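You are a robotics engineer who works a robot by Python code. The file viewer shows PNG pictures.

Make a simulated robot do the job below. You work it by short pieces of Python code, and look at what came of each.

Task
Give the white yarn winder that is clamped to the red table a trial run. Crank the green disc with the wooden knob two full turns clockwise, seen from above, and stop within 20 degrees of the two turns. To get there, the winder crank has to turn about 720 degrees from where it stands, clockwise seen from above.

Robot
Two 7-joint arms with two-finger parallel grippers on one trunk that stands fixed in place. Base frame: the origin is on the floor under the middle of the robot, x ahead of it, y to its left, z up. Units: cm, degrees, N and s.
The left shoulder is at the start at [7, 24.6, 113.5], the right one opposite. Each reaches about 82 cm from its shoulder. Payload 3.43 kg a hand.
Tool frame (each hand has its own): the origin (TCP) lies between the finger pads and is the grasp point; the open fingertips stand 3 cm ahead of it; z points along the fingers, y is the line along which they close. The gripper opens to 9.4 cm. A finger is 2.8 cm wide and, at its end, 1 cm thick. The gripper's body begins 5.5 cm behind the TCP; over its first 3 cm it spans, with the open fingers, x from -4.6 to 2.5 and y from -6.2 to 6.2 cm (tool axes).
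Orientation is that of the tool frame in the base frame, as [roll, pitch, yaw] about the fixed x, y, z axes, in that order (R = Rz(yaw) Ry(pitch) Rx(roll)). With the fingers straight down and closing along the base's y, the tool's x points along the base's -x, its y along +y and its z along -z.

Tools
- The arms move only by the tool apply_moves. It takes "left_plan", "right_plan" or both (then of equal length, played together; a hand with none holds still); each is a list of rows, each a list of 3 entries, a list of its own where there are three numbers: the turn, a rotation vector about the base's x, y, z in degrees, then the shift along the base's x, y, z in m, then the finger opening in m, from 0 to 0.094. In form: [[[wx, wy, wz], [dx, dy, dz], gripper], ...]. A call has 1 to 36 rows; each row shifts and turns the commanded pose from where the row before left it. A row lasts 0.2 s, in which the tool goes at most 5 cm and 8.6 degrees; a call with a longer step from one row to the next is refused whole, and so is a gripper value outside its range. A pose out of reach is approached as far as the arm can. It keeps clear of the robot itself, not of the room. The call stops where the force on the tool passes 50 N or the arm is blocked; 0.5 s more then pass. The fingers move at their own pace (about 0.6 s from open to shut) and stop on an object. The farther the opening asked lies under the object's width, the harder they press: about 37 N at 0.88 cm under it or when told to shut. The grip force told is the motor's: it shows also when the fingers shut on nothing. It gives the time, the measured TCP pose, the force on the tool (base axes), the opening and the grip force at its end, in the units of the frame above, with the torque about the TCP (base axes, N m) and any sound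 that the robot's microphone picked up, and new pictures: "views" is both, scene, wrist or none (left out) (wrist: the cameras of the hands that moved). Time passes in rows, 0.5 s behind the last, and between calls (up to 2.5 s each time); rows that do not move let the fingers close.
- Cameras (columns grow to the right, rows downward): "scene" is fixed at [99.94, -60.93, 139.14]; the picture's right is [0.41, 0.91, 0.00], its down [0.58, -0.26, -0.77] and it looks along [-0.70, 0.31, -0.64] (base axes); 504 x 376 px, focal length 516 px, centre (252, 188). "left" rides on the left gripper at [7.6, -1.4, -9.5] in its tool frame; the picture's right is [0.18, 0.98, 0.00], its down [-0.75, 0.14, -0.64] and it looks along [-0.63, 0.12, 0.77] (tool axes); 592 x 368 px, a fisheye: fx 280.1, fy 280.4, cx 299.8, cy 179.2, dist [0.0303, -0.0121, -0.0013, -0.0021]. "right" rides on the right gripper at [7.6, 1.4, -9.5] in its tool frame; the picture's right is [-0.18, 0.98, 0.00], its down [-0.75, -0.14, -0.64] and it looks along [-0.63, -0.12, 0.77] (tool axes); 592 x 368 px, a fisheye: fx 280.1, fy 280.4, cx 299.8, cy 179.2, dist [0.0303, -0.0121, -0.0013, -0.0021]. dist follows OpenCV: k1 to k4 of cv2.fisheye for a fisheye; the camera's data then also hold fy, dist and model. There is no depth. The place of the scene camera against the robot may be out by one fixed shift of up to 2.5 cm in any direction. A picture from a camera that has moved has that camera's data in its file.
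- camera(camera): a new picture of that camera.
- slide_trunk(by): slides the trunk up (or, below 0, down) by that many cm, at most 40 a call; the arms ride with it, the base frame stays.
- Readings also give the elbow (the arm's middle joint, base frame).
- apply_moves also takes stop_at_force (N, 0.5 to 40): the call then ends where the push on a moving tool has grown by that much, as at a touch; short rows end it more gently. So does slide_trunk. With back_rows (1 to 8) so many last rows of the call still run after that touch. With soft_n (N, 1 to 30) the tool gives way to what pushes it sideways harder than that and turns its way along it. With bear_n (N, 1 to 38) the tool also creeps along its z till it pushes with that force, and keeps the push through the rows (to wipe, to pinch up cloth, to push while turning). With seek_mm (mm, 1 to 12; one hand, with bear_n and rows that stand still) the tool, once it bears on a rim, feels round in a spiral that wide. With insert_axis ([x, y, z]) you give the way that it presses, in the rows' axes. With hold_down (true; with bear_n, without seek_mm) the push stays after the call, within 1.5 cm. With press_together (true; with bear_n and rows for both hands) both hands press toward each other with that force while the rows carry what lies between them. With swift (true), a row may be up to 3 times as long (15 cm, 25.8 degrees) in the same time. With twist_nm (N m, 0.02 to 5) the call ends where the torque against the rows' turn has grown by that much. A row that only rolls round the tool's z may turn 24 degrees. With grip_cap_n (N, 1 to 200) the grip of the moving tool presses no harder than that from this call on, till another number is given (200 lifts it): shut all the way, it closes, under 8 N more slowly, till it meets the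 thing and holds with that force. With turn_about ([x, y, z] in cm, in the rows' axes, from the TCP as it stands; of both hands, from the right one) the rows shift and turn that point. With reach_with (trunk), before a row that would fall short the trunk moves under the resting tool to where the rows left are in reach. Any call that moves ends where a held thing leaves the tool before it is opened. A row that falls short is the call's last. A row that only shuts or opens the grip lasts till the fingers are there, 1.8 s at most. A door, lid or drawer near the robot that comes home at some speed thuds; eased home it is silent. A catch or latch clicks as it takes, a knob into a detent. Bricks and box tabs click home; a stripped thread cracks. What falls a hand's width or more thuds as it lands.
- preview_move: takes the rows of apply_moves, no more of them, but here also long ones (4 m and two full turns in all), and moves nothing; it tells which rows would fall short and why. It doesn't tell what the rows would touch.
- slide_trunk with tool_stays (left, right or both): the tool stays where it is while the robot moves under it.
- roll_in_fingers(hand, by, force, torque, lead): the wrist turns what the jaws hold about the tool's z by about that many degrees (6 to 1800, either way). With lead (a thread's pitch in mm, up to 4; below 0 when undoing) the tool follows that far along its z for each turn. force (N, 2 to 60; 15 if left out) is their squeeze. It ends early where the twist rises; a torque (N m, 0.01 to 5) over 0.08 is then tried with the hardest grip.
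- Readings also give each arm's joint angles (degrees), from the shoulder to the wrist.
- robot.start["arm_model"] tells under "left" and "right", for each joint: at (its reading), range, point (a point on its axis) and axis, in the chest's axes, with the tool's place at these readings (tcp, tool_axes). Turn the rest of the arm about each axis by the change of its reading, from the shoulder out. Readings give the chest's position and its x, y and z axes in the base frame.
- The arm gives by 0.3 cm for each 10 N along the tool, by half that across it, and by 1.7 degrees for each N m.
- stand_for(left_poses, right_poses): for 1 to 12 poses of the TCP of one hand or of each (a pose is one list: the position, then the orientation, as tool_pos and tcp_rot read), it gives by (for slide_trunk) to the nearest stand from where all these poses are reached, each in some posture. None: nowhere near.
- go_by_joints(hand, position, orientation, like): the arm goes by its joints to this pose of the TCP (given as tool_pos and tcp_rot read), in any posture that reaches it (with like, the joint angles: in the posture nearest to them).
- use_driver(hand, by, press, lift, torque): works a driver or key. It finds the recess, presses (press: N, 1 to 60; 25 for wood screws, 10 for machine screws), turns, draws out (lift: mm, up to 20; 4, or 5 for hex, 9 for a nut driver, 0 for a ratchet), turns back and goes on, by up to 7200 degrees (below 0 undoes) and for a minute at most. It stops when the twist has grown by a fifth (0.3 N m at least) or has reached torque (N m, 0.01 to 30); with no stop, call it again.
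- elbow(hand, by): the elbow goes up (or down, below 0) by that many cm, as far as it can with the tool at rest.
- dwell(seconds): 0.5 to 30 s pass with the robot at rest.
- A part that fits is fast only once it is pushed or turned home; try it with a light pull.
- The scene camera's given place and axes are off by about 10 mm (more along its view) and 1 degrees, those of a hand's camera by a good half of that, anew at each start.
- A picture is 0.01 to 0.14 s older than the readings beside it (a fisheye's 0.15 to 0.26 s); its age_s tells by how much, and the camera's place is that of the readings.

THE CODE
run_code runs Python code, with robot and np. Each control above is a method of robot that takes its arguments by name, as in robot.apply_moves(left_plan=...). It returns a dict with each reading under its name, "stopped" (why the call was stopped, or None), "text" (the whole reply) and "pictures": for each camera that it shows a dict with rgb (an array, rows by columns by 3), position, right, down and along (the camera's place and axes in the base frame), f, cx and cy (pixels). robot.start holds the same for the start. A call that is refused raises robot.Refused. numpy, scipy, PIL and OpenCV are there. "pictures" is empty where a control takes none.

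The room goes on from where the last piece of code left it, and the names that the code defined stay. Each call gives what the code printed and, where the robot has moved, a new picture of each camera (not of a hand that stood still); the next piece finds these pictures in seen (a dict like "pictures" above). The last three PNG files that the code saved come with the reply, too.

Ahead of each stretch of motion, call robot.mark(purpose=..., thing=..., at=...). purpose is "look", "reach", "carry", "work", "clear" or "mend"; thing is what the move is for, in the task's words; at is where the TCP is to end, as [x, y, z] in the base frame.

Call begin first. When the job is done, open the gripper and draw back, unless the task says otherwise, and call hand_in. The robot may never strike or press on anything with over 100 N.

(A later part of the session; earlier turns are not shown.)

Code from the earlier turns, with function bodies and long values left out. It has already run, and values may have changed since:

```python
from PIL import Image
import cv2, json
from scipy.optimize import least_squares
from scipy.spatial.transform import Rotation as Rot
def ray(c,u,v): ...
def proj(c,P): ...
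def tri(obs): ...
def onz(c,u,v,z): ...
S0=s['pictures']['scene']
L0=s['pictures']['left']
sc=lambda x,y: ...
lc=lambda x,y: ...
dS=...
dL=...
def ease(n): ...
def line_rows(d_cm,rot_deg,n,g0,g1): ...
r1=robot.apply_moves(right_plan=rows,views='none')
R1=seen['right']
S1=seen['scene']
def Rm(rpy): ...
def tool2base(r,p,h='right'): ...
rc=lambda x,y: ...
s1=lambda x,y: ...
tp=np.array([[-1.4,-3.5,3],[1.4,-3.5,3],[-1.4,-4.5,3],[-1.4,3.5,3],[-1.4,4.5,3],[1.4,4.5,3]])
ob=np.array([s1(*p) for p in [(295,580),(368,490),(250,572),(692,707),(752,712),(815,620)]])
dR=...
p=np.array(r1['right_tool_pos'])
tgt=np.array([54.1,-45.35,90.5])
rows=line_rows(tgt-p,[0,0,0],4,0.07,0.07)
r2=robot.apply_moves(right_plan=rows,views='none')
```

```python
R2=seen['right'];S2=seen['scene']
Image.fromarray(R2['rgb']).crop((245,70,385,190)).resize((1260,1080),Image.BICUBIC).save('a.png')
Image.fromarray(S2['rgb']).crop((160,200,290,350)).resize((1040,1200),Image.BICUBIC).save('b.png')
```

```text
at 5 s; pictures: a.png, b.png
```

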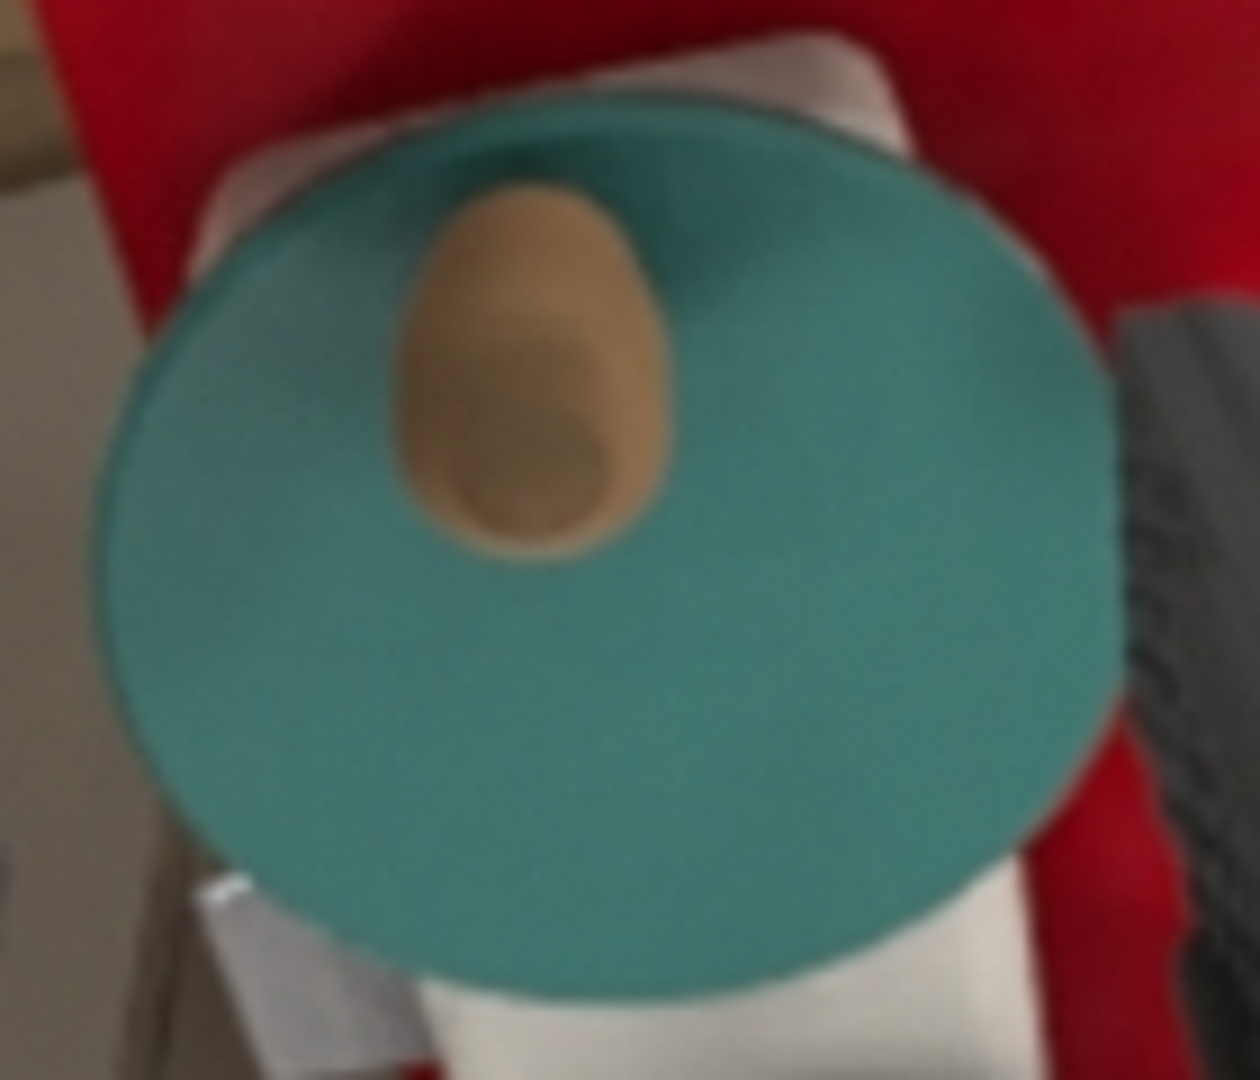

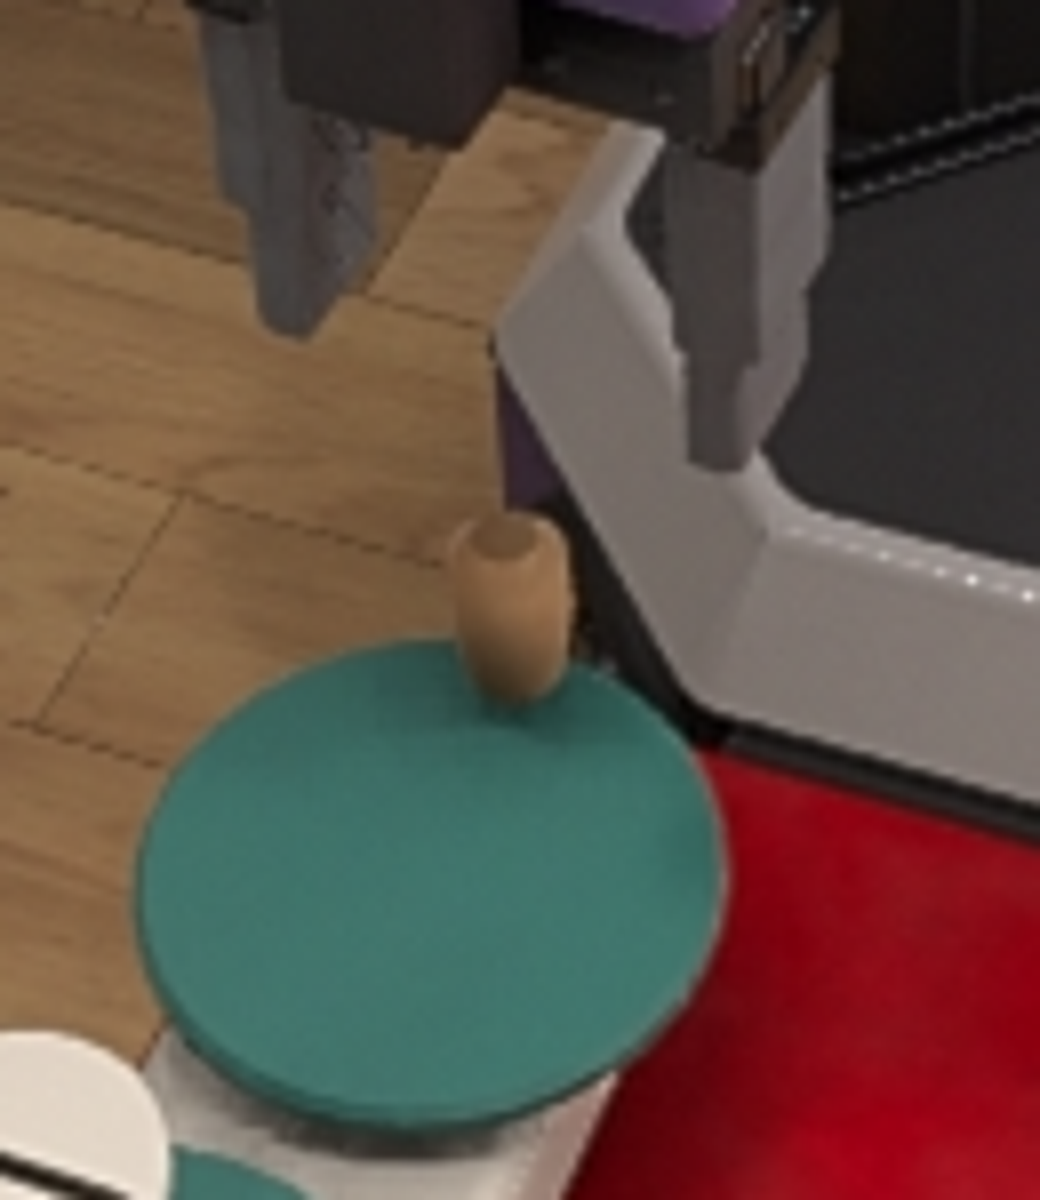

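```python
from scipy.ndimage import map_coordinates
rc2=lambda x,y:(245+x/9-.5,70+y/9-.5)
s2=lambda x,y:(160+x/8-.5,200+y/8-.5)
def outline(c,cen,rmin,rmax,skip=lambda a:False,n=72):
    a=c['rgb'].astype(float); out=[]
    for ang in np.arange(n)*360/n:
        if skip(ang): continue
        d=np.array([np.cos(np.radians(ang)),np.sin(np.radians(ang))])
        rr=np.arange(rmin,rmax,0.1); P=np.array(cen)+rr[:,None]*d
        v=np.stack([map_coordinates(a[...,k],[P[:,1],P[:,0]],order=1) for k in range(3)],1)
        g=(v[:,1]-v[:,0])>12
        if not g[0]: continue
        i=np.argmin(g)
        if i<30 or i>len(rr)-30: continue
        cin=v[i-25];cout=v[i+20]
        w=((v-cin)@(cout-cin))/np.sum((cout-cin)**2)
        j=i-25+np.argmax(w[i-25:i+21]>0.5)
        out.append(P[j])
    return np.array(out)
oR1=outline(R1,(311,108),34,60,lambda a:245<a<270)
oR2=outline(R2,(313,131),43,70,lambda a:a<20 or a>330 or 245<a<270)
oS=outline(S0,(214,310),22,46,lambda a:275<a<312)
oL=outline(L0,(42,63),11,40)
print(len(oR1),len(oR2),len(oS),len(oL))
def adj(c,q):
    B=np.array([c['right'],c['down'],c['along']]).T
    B2=B@Rot.from_rotvec(np.radians(q[3:6])).as_matrix()
    d=dict(c);d['position']=np.array(c['position'])+B@q[:3];d['right'],d['down'],d['along']=B2.T
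    return d
def discres(c,pts,D):
    cx,cy,z,r,t=D; out=[]
    for u,v in pts:
        A=onz(c,u,v,z)[:2];B=onz(c,u,v,z-t)[:2];C=np.array([cx,cy])
        k=np.clip((C-A)@(B-A)/((B-A)@(B-A)+1e-12),0,1)
        dist=np.linalg.norm(np.r_[A,z]-c['position'])
        out.append((np.linalg.norm(A+k*(B-A)-C)-r)/dist*c['f'])
    return np.array(out)
ftR=np.array([[1.4,-3.5,3],[1.4,3.5,3]]);ftRo=np.array([[229.5,127],[368.7,104.5]])
tp2=np.array([[-1.4,-3.5,3],[1.4,-3.5,3],[-1.4,-4.5,3],[-1.4,3.5,3],[-1.4,4.5,3],[1.4,4.5,3]])
ob2=np.array([s2(*p) for p in [(307,341),(375,250),(260,330),(690,467),(745,473),(808,372)]])
def res(x):
    qR,qS,qL,D,K=x[:6],x[6:12],x[12:18],x[18:23],x[23:26]
    a1,a2,aS,aL=adj(R1,qR),adj(R2,qR),adj(S0,qS),adj(L0,qL)
    o=[discres(a1,oR1,D)/.6,discres(a2,oR2,D)/.6,discres(aS,oS,D)/1.,discres(aL,oL,D)/1.5,
       (proj(a1,K)[0]-rc(403,340))/.4,(proj(a2,K)[0]-rc2(531,474))/.4,(proj(aS,K)[0]-s2(503,536))/.4,(proj(aL,K)[0]-lc(152,284))/1.,
       ((proj(a1,tool2base(r1,ftR))-ftRo)/1.5).ravel(),
       ((proj(aS,tool2base(r1,tp))-ob)/1.5).ravel(),((proj(aS,tool2base(r2,tp2))-ob2)/1.5).ravel(),
       qR[:3]/.35,qR[3:]/.4,qL[:3]/.35,qL[3:]/.4,qS[:3]/1.5,qS[3:]/.7,[(D[4]-.5)/.3]]
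    return np.concatenate(o)
x0=np.r_[np.zeros(18),57,-48,81.5,4.7,.5,54.2,-45.3,86]
fit=least_squares(res,x0,loss='soft_l1');x=fit.x
sd=np.sqrt(np.diag(np.linalg.inv(fit.jac.T@fit.jac)))
print(x[:18].round(2));print('disc',x[18:23].round(2),sd[18:23].round(2));print('knob',x[23:].round(2),sd[23:].round(2))
v=x[23:25]-x[18:20];print('arm',v,np.hypot(*v),np.degrees(np.arctan2(v[1],v[0])), 'rms',np.std(fit.fun))
print(fit.fun[-75:].round(1))
```

```text
65 59 65 50
[-0.38  0.14 -0.43  0.02  0.26  0.29 -0.91  0.82 -1.18 -0.29  0.02  0.49
 -0.07 -0.13  0.13 -0.13  1.62  0.37]
disc [ 57.52 -49.02  79.11   5.24   0.13] [0.09 0.09 0.12 0.03 0.08]
knob [ 54.63 -46.23  83.65] [0.08 0.07 0.11]
arm [-2.88968654  2.78993693] 4.016719602972103 136.00616598940334 rms 0.5968469923230076
[ 1.4  0.2  0.3  1.2  0.   1.8  0.6  0.1 -0.1  0.1  0.   0.  -0.3 -0.
 -0.1  0.1  0.3  0.7  0.8  0.4 -0.   0.4 -0.  -0.2  0.5  0.1 -0.8 -1.
  3.7  0.1 -0.6 -0.1  0.5  0.3  0.9 -0.9 -0.2 -0.4 -0.2 -0.4 -0.4  0.7
  0.  -1.   0.1  0.3  0.6 -0.8 -0.2 -0.1 -1.  -0.2 -1.   0.8 -0.8 -0.2
 -1.1  0.4 -1.2  0.   0.7  0.7 -0.2 -0.4  0.4 -0.3  4.1  0.9 -0.6  0.5
 -0.8 -0.4  0.   0.7 -1.2]
at 5 s; pictures: none, as the robot has not moved
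```

```python
def res2(x):
    qR,qS,q2,D,K=x[:6],x[6:12],x[12:18],x[18:23],x[23:26]
    a1,a2,aS=adj(R1,qR),adj(adj(R2,qR),q2),adj(S0,qS)
    o=[discres(a1,oR1,D)/.6,discres(a2,oR2,D)/.6,discres(aS,oS,D)/1.,
       (proj(a1,K)[0]-rc(403,340))/.4,(proj(a2,K)[0]-rc2(531,474))/.4,(proj(aS,K)[0]-s2(503,536))/.4,
       ((proj(a1,tool2base(r1,ftR))-ftRo)/1.5).ravel(),
       ((proj(aS,tool2base(r1,tp))-ob)/1.5).ravel(),((proj(aS,tool2base(r2,tp2))-ob2)/1.5).ravel(),
       qR[:3]/.35,qR[3:]/.4,q2[:3]/.05,q2[3:]/.15,qS[:3]/1.5,qS[3:]/.7,[(D[4]-.5)/.3]]
    return np.concatenate(o)
x0=x.copy();x0[12:18]=0
fit=least_squares(res2,x0,loss='soft_l1');y=fit.x
sd=np.sqrt(np.diag(np.linalg.inv(fit.jac.T@fit.jac)))
print(y[:18].round(2));print('disc',y[18:23].round(2),sd[18:23].round(2));print('knob',y[23:].round(2),sd[23:].round(2))
v=y[23:25]-y[18:20];print('arm',v,np.hypot(*v),np.degrees(np.arctan2(v[1],v[0])), 'rms',np.std(fit.fun))
a1,a2,aS=adj(R1,y[:6]),adj(adj(R2,y[:6]),y[12:18]),adj(S0,y[6:12])
K=y[23:26];D=y[18:23]
# knob profile overlay
def circ(c,r,z,n=60):
    t=np.linspace(0,2*np.pi,n);return np.c_[c[0]+r*np.cos(t),c[1]+r*np.sin(t),np.full(n,z)]
def over(c,box,k,curves,name):
    im=np.array(Image.fromarray(c['rgb']).crop(box).resize(((box[2]-box[0])*k,(box[3]-box[1])*k),Image.BICUBIC))
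    for P in curves:
        q=((proj(c,P)+.5-box[:2])*k).round().astype(np.int32);cv2.polylines(im,[q],False,(255,255,0),1)
    Image.fromarray(im).save(name)
cur=[circ(D,D[3],D[2]),circ(K,.6,K[2]),circ(K,1.1,K[2]-1.5),circ(K,.6,D[2]+.3)]
over(a2,np.array((245,70,385,190)),8,cur,'a.png');over(aS,np.array((120,250,260,376)),8,cur,'b.png')
pl=[rc(*p) for p in [(308,1140),(330,1050),(400,975),(500,918),(640,895),(770,915),(870,975),(918,1080),(890,1185),(440,1300),(350,1235)]]
for z in (77,78,79,80):
    P=np.array([onz(a1,u,v,z) for u,v in pl]);r=least_squares(lambda q:np.hypot(P[:,0]-q[0],P[:,1]-q[1])-q[2],[*P[:,:2].mean(0),5]);print(z,r.x.round(2),np.std(r.fun).round(2))
for z in (86,88,90,92): print('spindle top (scene)',z,onz(aS,*sc(362,640),z).round(1))
```

```text
[-0.27  0.06 -0.15 -0.08  0.14  0.07 -0.93  0.7  -0.25 -0.46  0.    0.55
 -0.02  0.02 -0.03 -0.1  -0.04  0.01]
disc [ 57.49 -49.    79.24   5.17   0.09] [0.1  0.09 0.2  0.05 0.1 ]
knob [ 54.65 -46.23  83.74] [0.08 0.07 0.14]
arm [-2.8480049   2.77435985] 3.97595328067176 135.75045095069888 rms 0.5111607997419612
77 [ 69.1  -61.03   6.42] 0.03
78 [ 68.43 -60.25   6.19] 0.03
79 [ 67.76 -59.47   5.97] 0.03
80 [ 67.08 -58.68   5.75] 0.03
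spindle top (scene) 86 [ 64.7 -58.1  86. ]
spindle top (scene) 88 [ 66.  -58.2  88. ]
spindle top (scene) 90 [ 67.4 -58.4  90. ]
spindle top (scene) 92 [ 68.7 -58.5  92. ]
at 5 s; pictures: a.png, b.png
```

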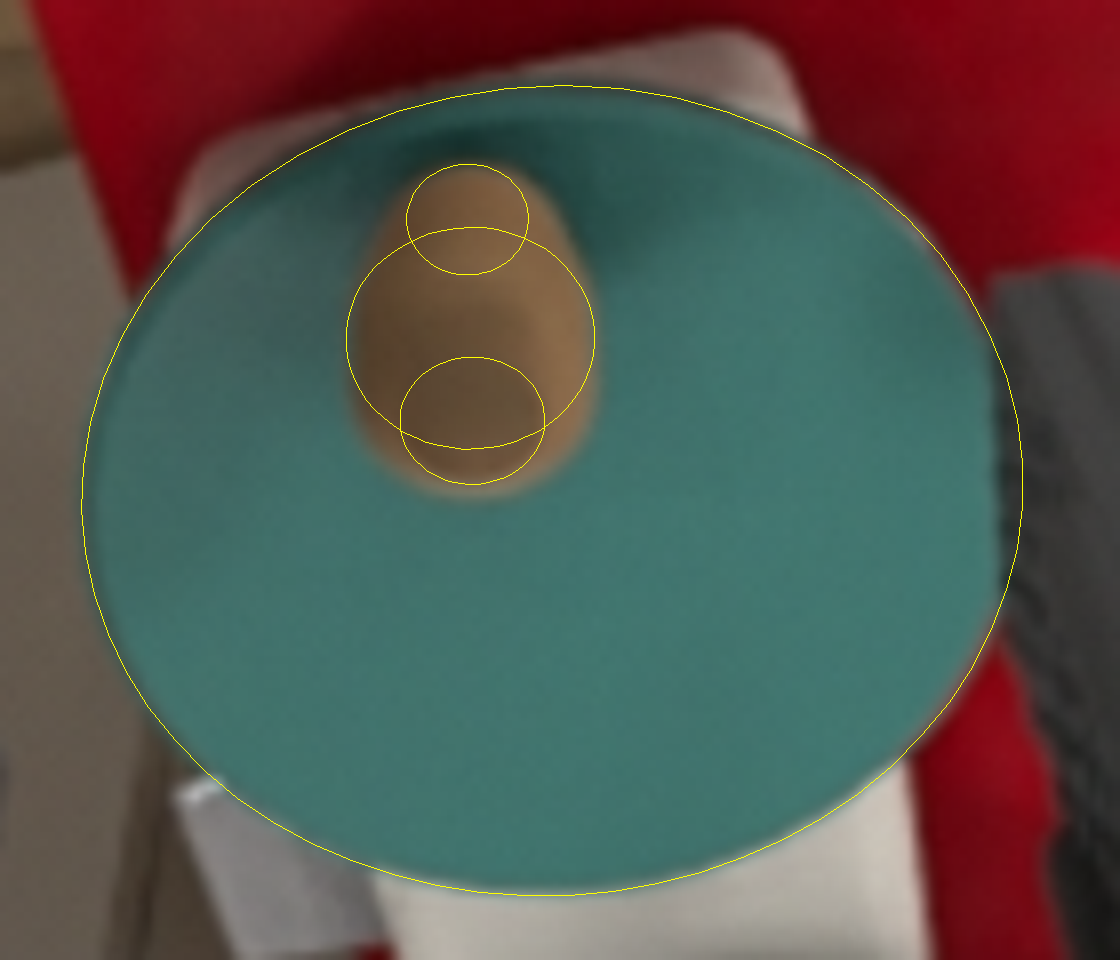

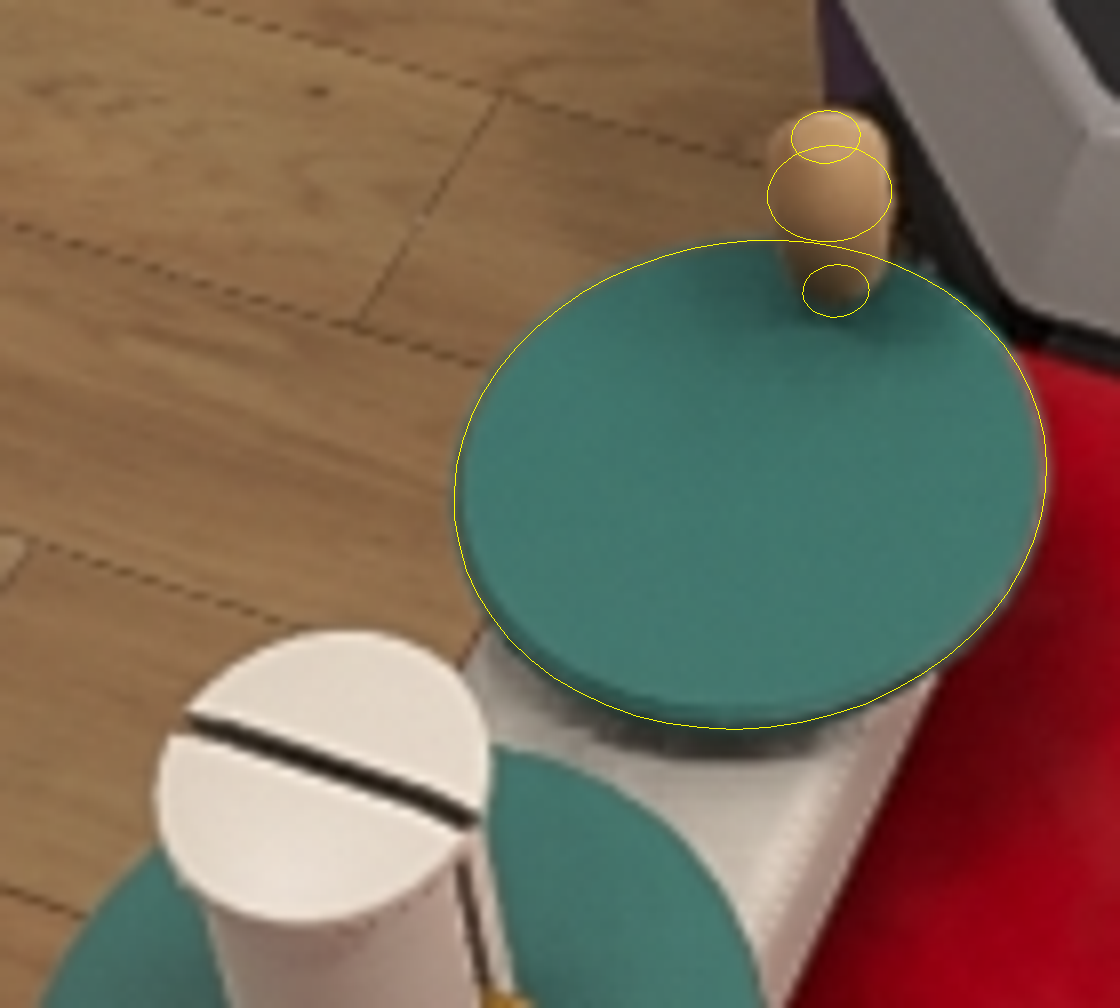

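```python
cmd=np.array([54.1,-45.35,90.5]); tgt=np.array([54.67,-46.21,83.5])
rows=line_rows(tgt-cmd,[0,0,0],6,0.07,0.04)
robot.mark(purpose='reach',thing='wooden knob of the yarn winder',at=tgt.tolist())
r3=robot.apply_moves(right_plan=rows,views='none')
print(r3['text'])
R3=robot.camera(camera='right')['pictures']['right']
a3=adj(R3,y[:6])
over(a3,np.array((230,100,400,240)),7,cur,'a.png')
```

```text
time_s: 6.7
left_tool_pos: [53.16, -10.6, 103.41]
left_tcp_rot: [180.0, 0.0, -180.0]
left_contact_force: [-1.0, 0.1, -0.1]
left_torque: [-0.02, 0.0, 0.0]
left_finger_gap: 9.41
left_finger_force: 0.0
left_joint angles: [111.9, -10.9, 70.8, 51.8, 88.5, 104.4, -154.8]
left_elbow: [33.13, 16.46, 122.91]
right_tool_pos: [54.64, -46.15, 83.5]
right_tcp_rot: [180.0, 0.2, 132.0]
right_contact_force: [0.6, 0.1, 0.1]
right_torque: [0.01, 0.01, 0.0]
right_finger_gap: 4.0
right_finger_force: 0.0
right_joint angles: [83.2, -15.9, -81.2, 74.4, -114.2, 92.9, 140.9]
right_elbow: [35.15, -19.39, 109.72]
right joints allow a turn about the tool's z of: [30.0, -340.0]
trunk travel left (down, up): [-71.5, 12.5]
chest position: [0.0, -0.08, 113.45]
chest axes: [[1.0, 0.0, -0.0002], [0.0, 1.0, 0.0002], [0.0002, -0.0002, 1.0]]
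at 7 s; pictures: scene, right, a.png
```

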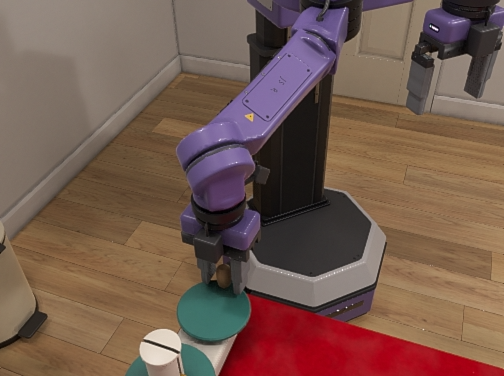

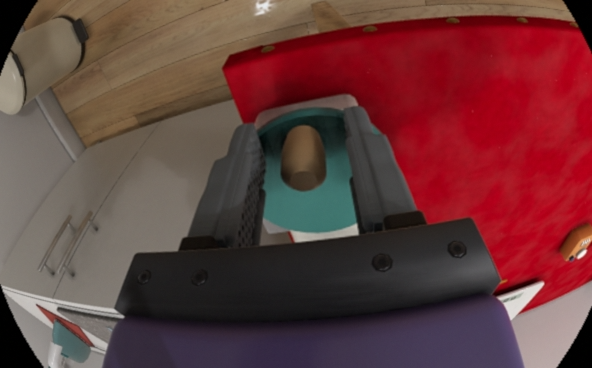

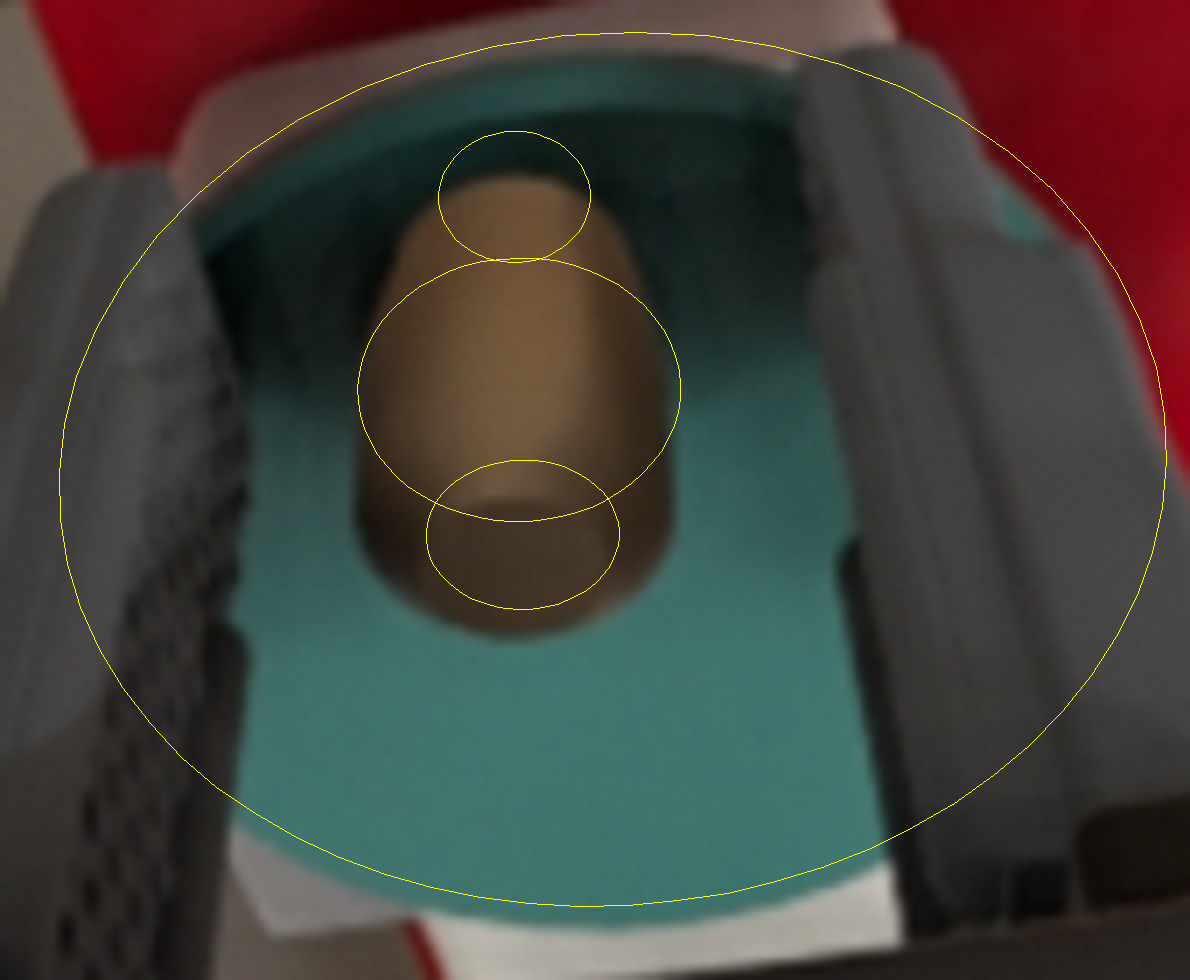

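```python
rc3=lambda x,y:(230+x/7-.5,100+y/7-.5)
oR3=outline(R3,(316,168),52,74,lambda a:not(72<a<126 or 245<a<290),n=120)
print(len(oR3))
S3=seen['scene'] if 'scene' in seen else robot.camera(camera='scene')['pictures']['scene']
def res3(x):
    qR,qS,q2,D,K,q3,q1=x[:6],x[6:12],x[12:18],x[18:23],x[23:26],x[26:32],x[32:38]
    a1,a2,a3,aS=adj(adj(R1,qR),q1),adj(adj(R2,qR),q2),adj(adj(R3,qR),q3),adj(S0,qS)
    o=[discres(a1,oR1,D)/.6,discres(a2,oR2,D)/.6,discres(a3,oR3,D)/.6,discres(aS,oS,D)/1.,
       (proj(a1,K)[0]-rc(403,340))/.4,(proj(a2,K)[0]-rc2(531,474))/.4,(proj(a3,K)[0]-rc3(518,560))/.6,(proj(aS,K)[0]-s2(503,536))/.4,
       ((proj(adj(R1,qR),tool2base(r1,ftR))-ftRo)/1.5).ravel(),
       ((proj(aS,tool2base(r1,tp))-ob)/1.5).ravel(),((proj(aS,tool2base(r2,tp2))-ob2)/1.5).ravel(),
       qR[:3]/.35,qR[3:]/.4,q2[:3]/.05,q2[3:]/.15,q3[:3]/.05,q3[3:]/.15,q1[:3]/.05,q1[3:]/.15,qS[:3]/1.5,qS[3:]/.7,[(D[4]-.5)/.1]]
    return np.concatenate(o)
fit=least_squares(res3,np.r_[y,np.zeros(12)],loss='soft_l1');w=fit.x
C=np.linalg.inv(fit.jac.T@fit.jac);sd=np.sqrt(np.diag(C))
print(w[:18].round(2),w[26:].round(2));print('disc',w[18:23].round(2),sd[18:23].round(2));print('knob',w[23:26].round(2),sd[23:26].round(2))
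v=w[23:25]-w[18:20];print('arm',v,np.hypot(*v),np.degrees(np.arctan2(v[1],v[0])), 'rms',np.std(fit.fun))
K=w[23:26];D=w[18:23]
print('knob in tool',(K-np.array(r3['right_tool_pos']))@Rm(r3['right_tcp_rot']))
cur=[circ(D,D[3],D[2]),circ(K,.6,K[2]),circ(K,1.05,K[2]-1.2),circ(K,.6,D[2]+.3)]
over(adj(adj(R3,w[:6]),w[26:32]),np.array((230,100,400,240)),7,cur,'a.png')
Image.fromarray(S3['rgb']).crop((160,220,290,350)).resize((1040,1040),Image.BICUBIC).save('b.png')
```

```text
32
[-0.23 -0.01 -0.14 -0.31  0.06 -0.02 -0.89  1.1  -0.04 -0.16 -0.04  0.77
 -0.02  0.02 -0.03 -0.26 -0.05  0.03] [ 0.01 -0.02 -0.01  0.32  0.02 -0.04 -0.    0.01  0.02 -0.05  0.01  0.01]
disc [ 57.49 -49.04  79.45   5.12   0.21] [0.09 0.09 0.18 0.05 0.1 ]
knob [ 54.67 -46.26  83.8 ] [0.08 0.08 0.13]
arm [-2.82437259  2.7776134 ] 3.9613402731899074 135.47823075170837 rms 0.6654810215759679
knob in tool [-0.10207006 -0.05010401 -0.30036798]
at 7 s; pictures: a.png, b.png
```

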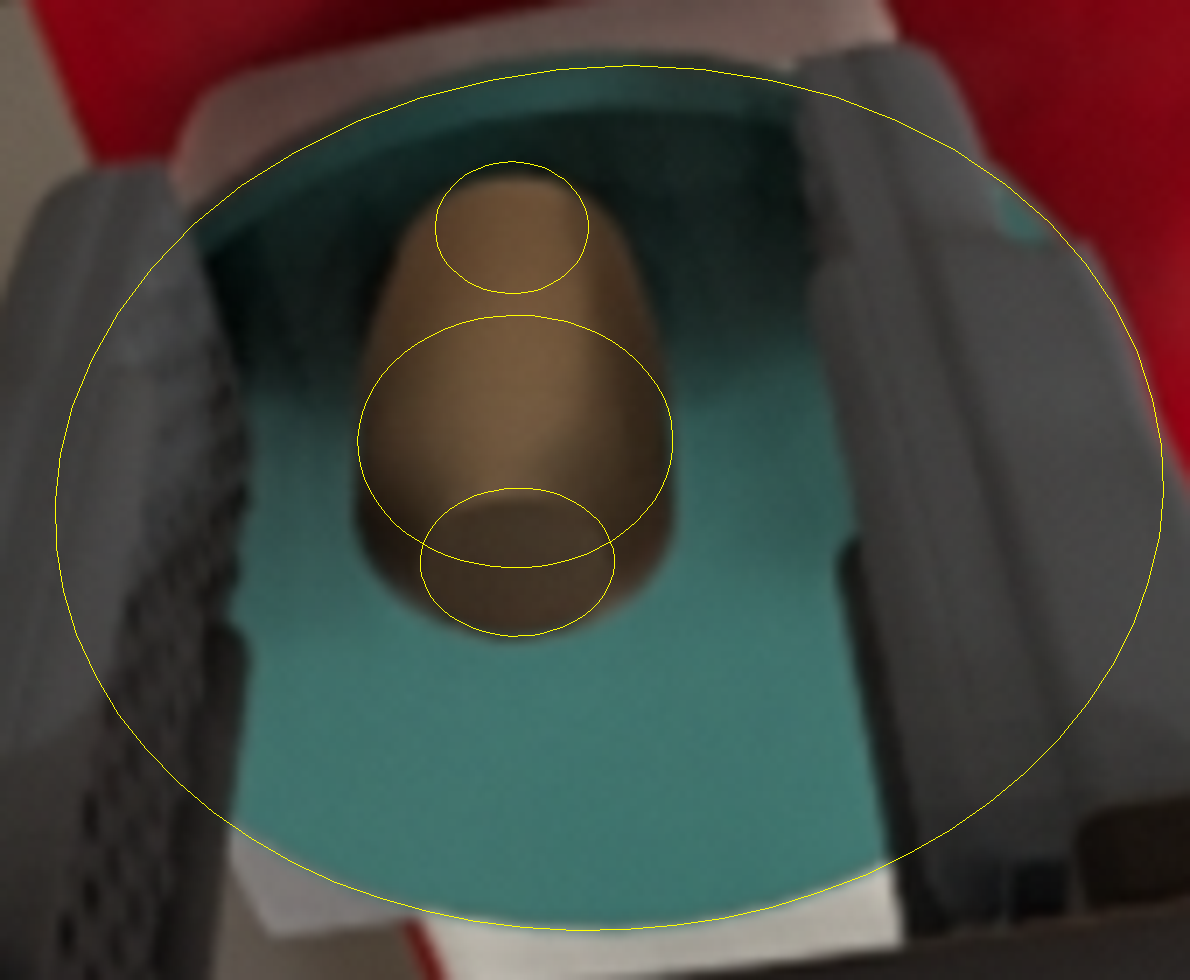

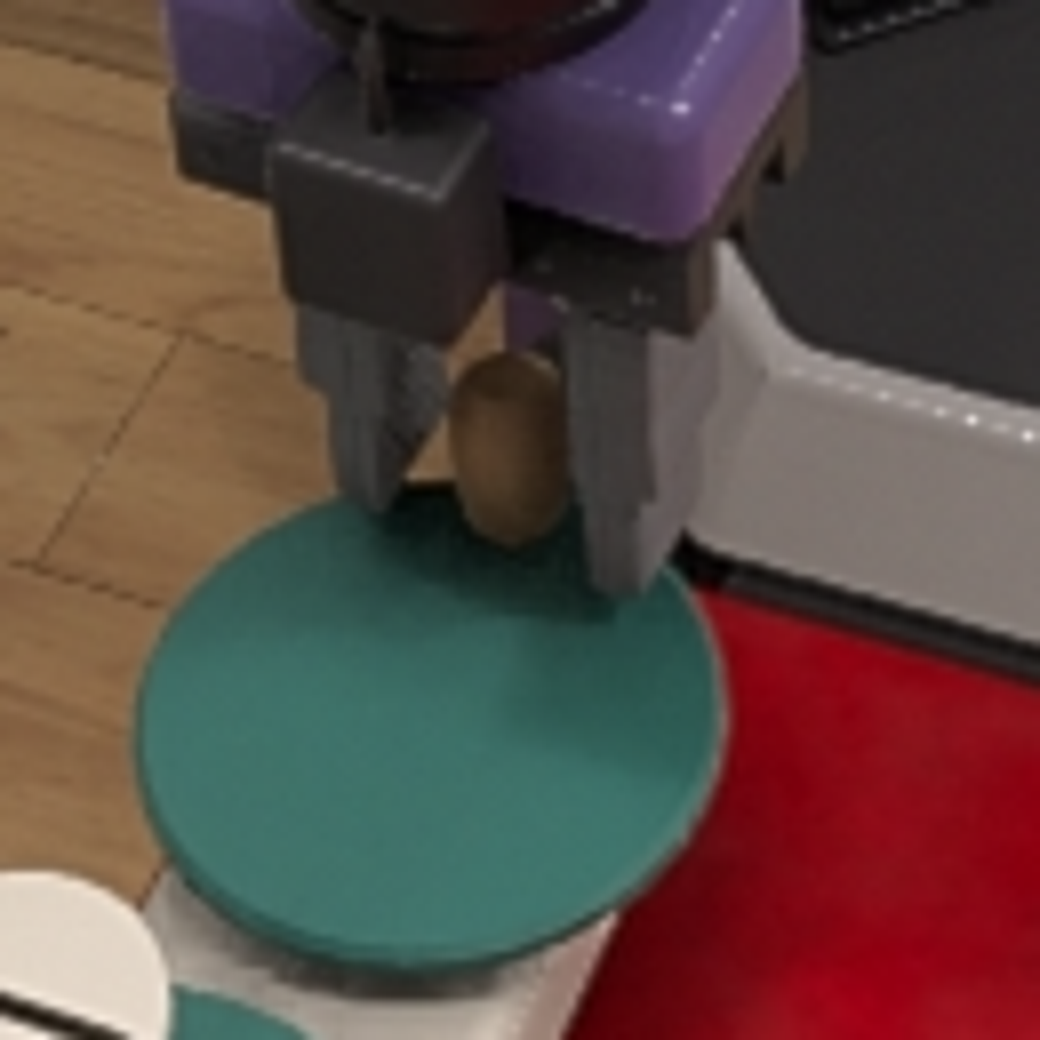

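```python
robot.mark(purpose='reach',thing='wooden knob of the yarn winder',at=[54.67,-46.21,83.5])
r4=robot.apply_moves(right_plan=[[[0,0,0],[0,0,0],0.0]],grip_cap_n=22,views='none')
print(r4['text'])
```

```text
time_s: 7.6
left_tool_pos: [53.15, -10.59, 103.42]
left_tcp_rot: [180.0, 0.0, -180.0]
left_contact_force: [-0.3, 0.4, -0.4]
left_mean force: [0.11, -0.1, -0.17]
left_torque: [0.0, -0.03, -0.01]
left_finger_gap: 9.41
left_finger_force: 0.1
left_joint angles: [111.9, -10.9, 70.8, 51.8, 88.5, 104.4, -154.9]
left_elbow: [33.13, 16.46, 122.91]
right_tool_pos: [54.6, -46.14, 83.52]
right_tcp_rot: [180.0, 0.2, 132.0]
right_contact_force: [-0.5, -0.1, 1.0]
right_mean force: [-0.07, -0.18, 0.01]
right_torque: [0.04, 0.01, -0.04]
right_finger_gap: 2.18
right_finger_force: 20.5
right_joint angles: [83.3, -16.0, -81.2, 74.5, -114.3, 92.9, 140.9]
right_elbow: [35.15, -19.39, 109.72]
right joints allow a turn about the tool's z of: [30.0, -340.0]
trunk travel left (down, up): [-71.5, 12.5]
chest position: [-0.02, -0.07, 113.44]
chest axes: [[1.0, 0.0, 0.0], [0.0, 1.0, 0.0001], [0.0, -0.0001, 1.0]]
at 8 s; pictures: scene, right
```

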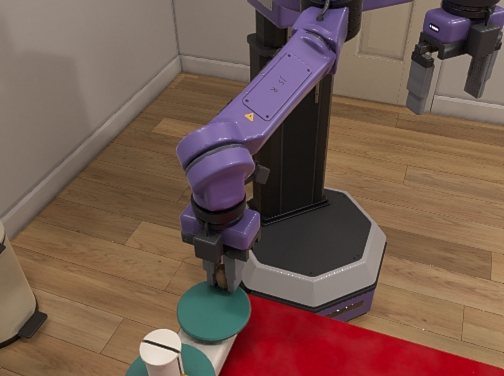

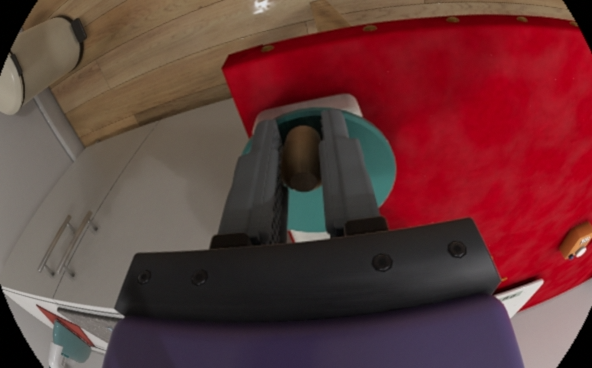

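```python
RAD=3.97;TH0=135.5
cmd0=np.array([54.67,-46.21,83.5]);CEN=cmd0[:2]-RAD*np.array([np.cos(np.radians(TH0)),np.sin(np.radians(TH0))])
def pt(a,cen=None,rad=None):
    cen=CEN if cen is None else cen; rad=RAD if rad is None else rad
    t=np.radians(TH0-a);return np.r_[cen+rad*np.array([np.cos(t),np.sin(t)]),83.5]
def arc_rows(angs):
    P=np.array([pt(a) for a in angs]);return [[[0,0,0],(d/100).tolist(),0.0] for d in np.diff(P,axis=0)]
print(robot.preview_move(right_plan=arc_rows(np.linspace(0,720,37)))['text'])
angs=np.linspace(0,120,18)
robot.mark(purpose='work',thing='winder crank (green disc with the wooden knob)',at=pt(120).tolist())
r5=robot.apply_moves(right_plan=arc_rows(angs),stop_at_force=18,views='none')
print(r5['text'],r5['stopped'],pt(120))
```

```text
every row is in reach
time_s: 11.5
left_tool_pos: [53.18, -10.5, 103.35]
left_tcp_rot: [180.0, 0.0, -179.9]
left_contact_force: [-0.5, -0.2, -0.6]
left_torque: [0.0, 0.05, 0.0]
left_finger_gap: 9.41
left_finger_force: 0.1
left_joint angles: [112.0, -10.9, 70.8, 51.9, 88.5, 104.3, -154.8]
left_elbow: [33.13, 16.46, 122.91]
right_tool_pos: [61.34, -47.4, 83.61]
right_tcp_rot: [179.9, -0.2, 131.5]
right_contact_force: [-1.6, 8.5, 0.5]
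right_torque: [0.04, -0.03, -0.3]
right_finger_gap: 2.18
right_finger_force: 21.7
right_joint angles: [81.1, -1.1, -84.2, 44.4, -116.6, 95.5, 155.7]
right_elbow: [35.64, -26.81, 108.75]
right joints allow a turn about the tool's z of: [20.0, -340.0]
trunk travel left (down, up): [-71.5, 12.5]
chest position: [0.04, 0.18, 113.33]
chest axes: [[1.0, 0.0008, 0.0002], [-0.0008, 1.0, -0.0011], [-0.0002, 0.0011, 1.0]] None [ 61.32721718 -47.93167343  83.5       ]
at 11 s; pictures: scene, right
```

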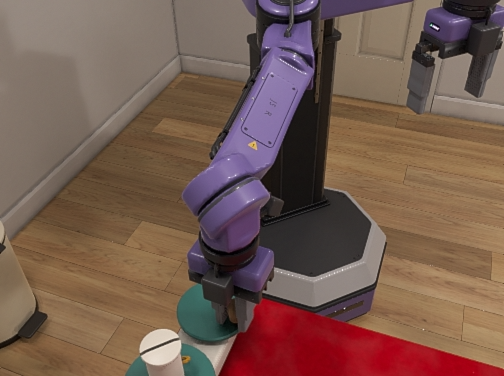

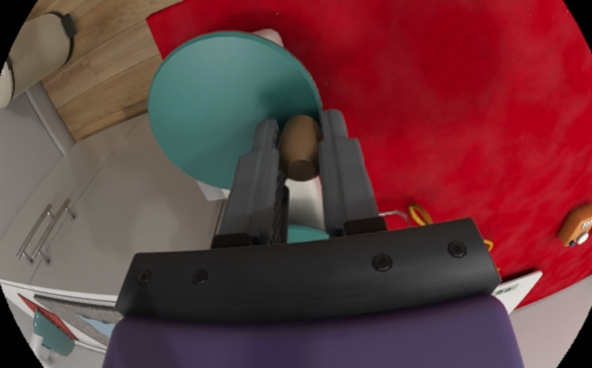

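```python
R5=seen['right'];S5=seen['scene']
for i in range(1):
    R4=None
a5=adj(R5,w[:6])
Image.fromarray(R5['rgb']).crop((140,20,400,250)).resize((1300,1150),Image.BICUBIC).save('a.png')
A=Image.fromarray(R3['rgb']).crop((250,95,360,215)).resize((660,720),Image.BICUBIC)
B=Image.fromarray(R5['rgb']).crop((250,95,360,215)).resize((660,720),Image.BICUBIC)
im=Image.new('RGB',(1320,720));im.paste(A,(0,0));im.paste(B,(660,0));im=Image.fromarray(np.clip(np.array(im)*1.6,0,255).astype(np.uint8));im.save('b.png')
Image.fromarray(S5['rgb']).crop((120,240,290,376)).resize((1190,952),Image.BICUBIC).save('c.png')
o5=outline(R5,(235,108),55,100,lambda a:-1<a<100 or a>345,n=90)
P=np.array([onz(a5,u,v,D[2]-.1) for u,v in o5]);r=least_squares(lambda q:np.hypot(P[:,0]-q[0],P[:,1]-q[1])-q[2],[*P[:,:2].mean(0),5],loss='soft_l1',f_scale=.05);print(len(o5),r.x,np.std(r.fun))
```

```text
62 [ 57.69086602 -49.16095927   5.19087466] 0.013410713286508651
at 11 s; pictures: a.png, b.png, c.png
```

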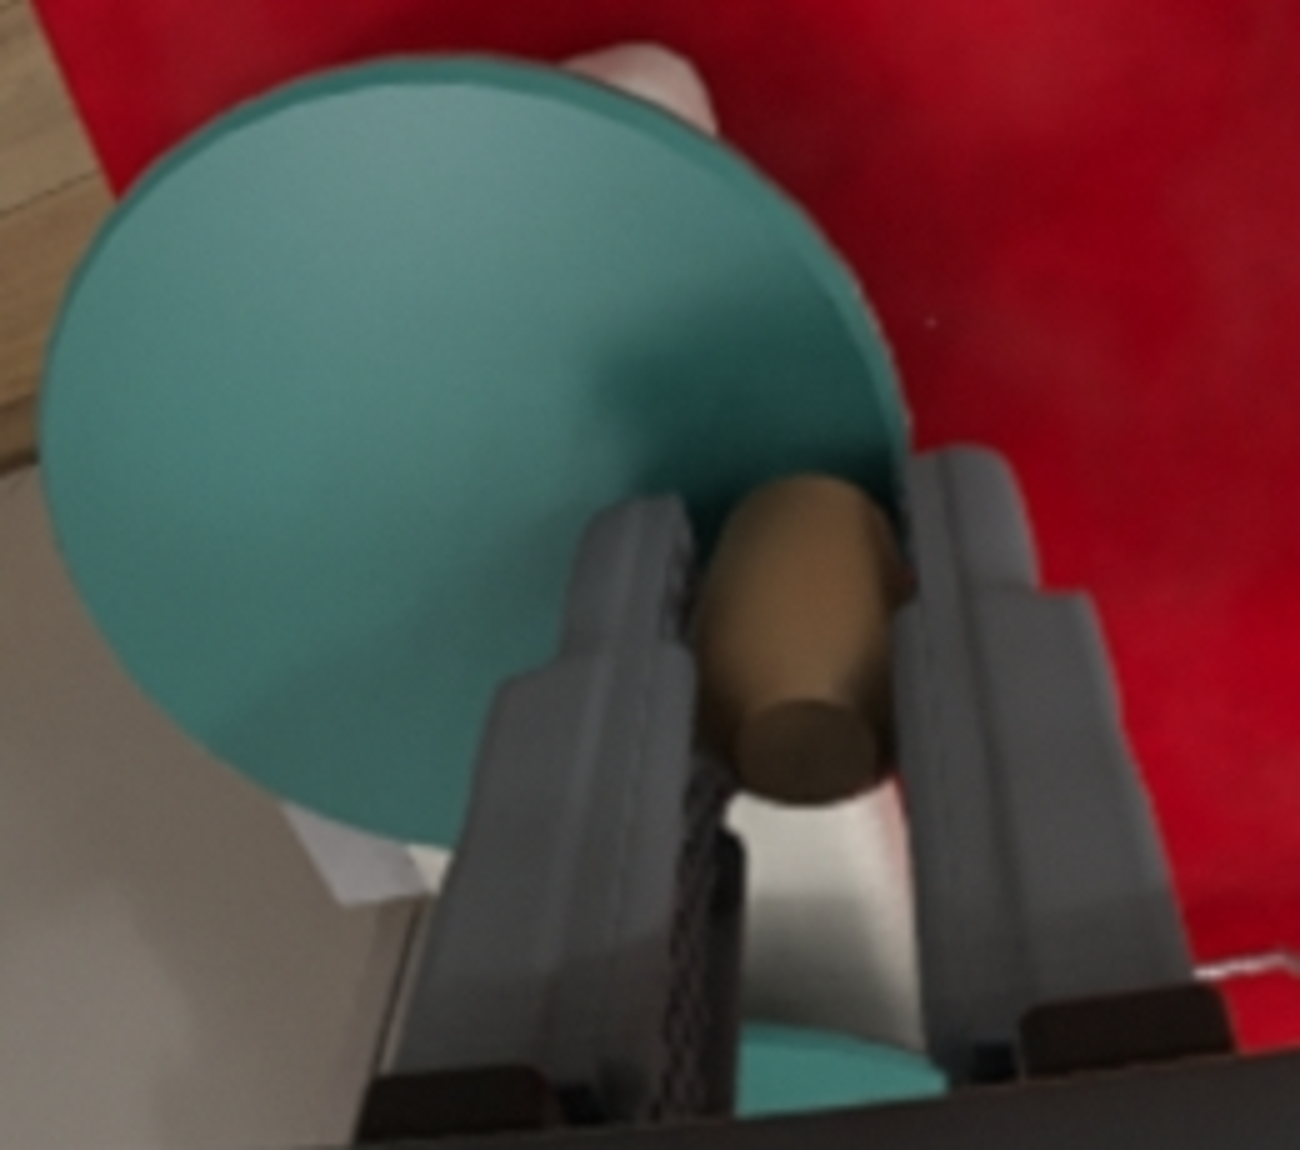

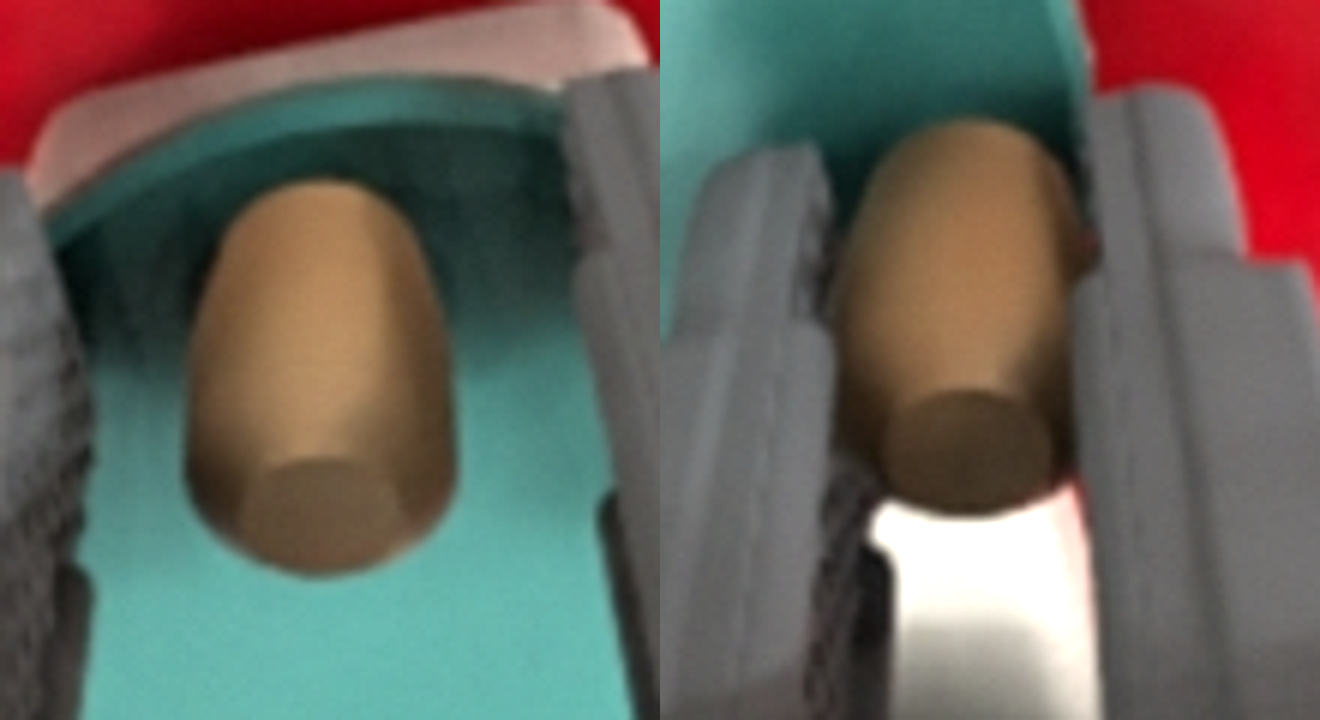

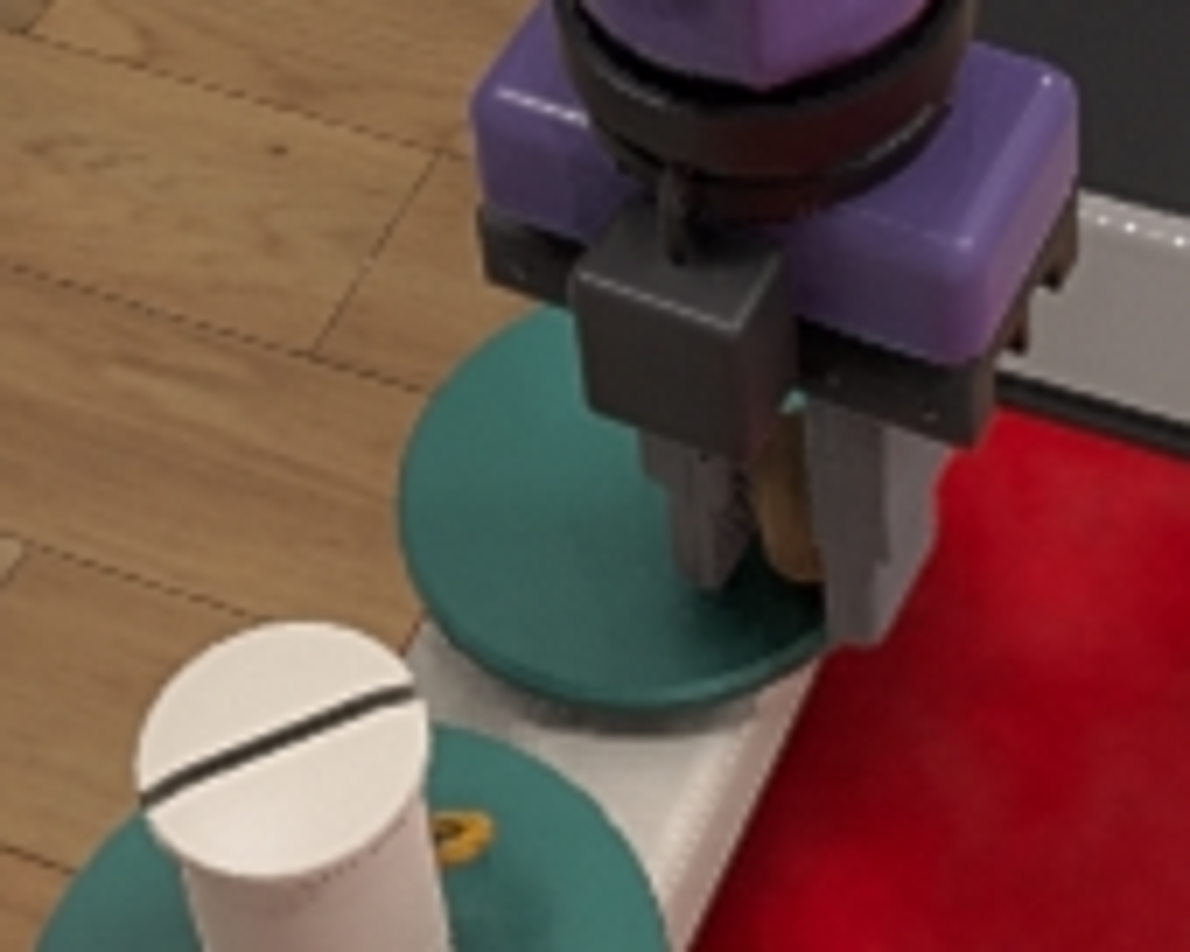

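```python
def knob_tool(c,r,uv):
    P=onz(adj(c,w[:6]),*uv,83.8);return P,(P-np.array(r['right_tool_pos']))@Rm(r['right_tcp_rot'])
print(knob_tool(R3,r3,(250+320/6-.5,95+515/6-.5)))
P5,t5=knob_tool(R5,r5,(250+(968-660)/6-.5,95+447/6-.5));print(P5,t5)
v=P5[:2]-r.x[:2];print(np.hypot(*v),135.5-np.degrees(np.arctan2(v[1],v[0])))
o=[robot.camera(camera='right') for i in range(12)]
print(o[0].keys())
try:
    print(np.mean([k['right_contact_force'] for k in o],0),np.mean([k['right_torque'] for k in o],0),o[-1]['time_s'])
except Exception as e: print(e)
```

```text
(array([ 54.70929697, -46.38760109,  83.8       ]), array([-0.22398658, -0.10748847, -0.29921996]))
[ 60.99933257 -47.02513154  83.8       ] [ 0.50715309 -0.00642093 -0.18824235]
3.9379831118270645 102.65515875026458
dict_keys(['stopped', 'text', 'taken', 'pictures'])
'right_contact_force'
at 12 s; pictures: none, as the robot has not moved
```

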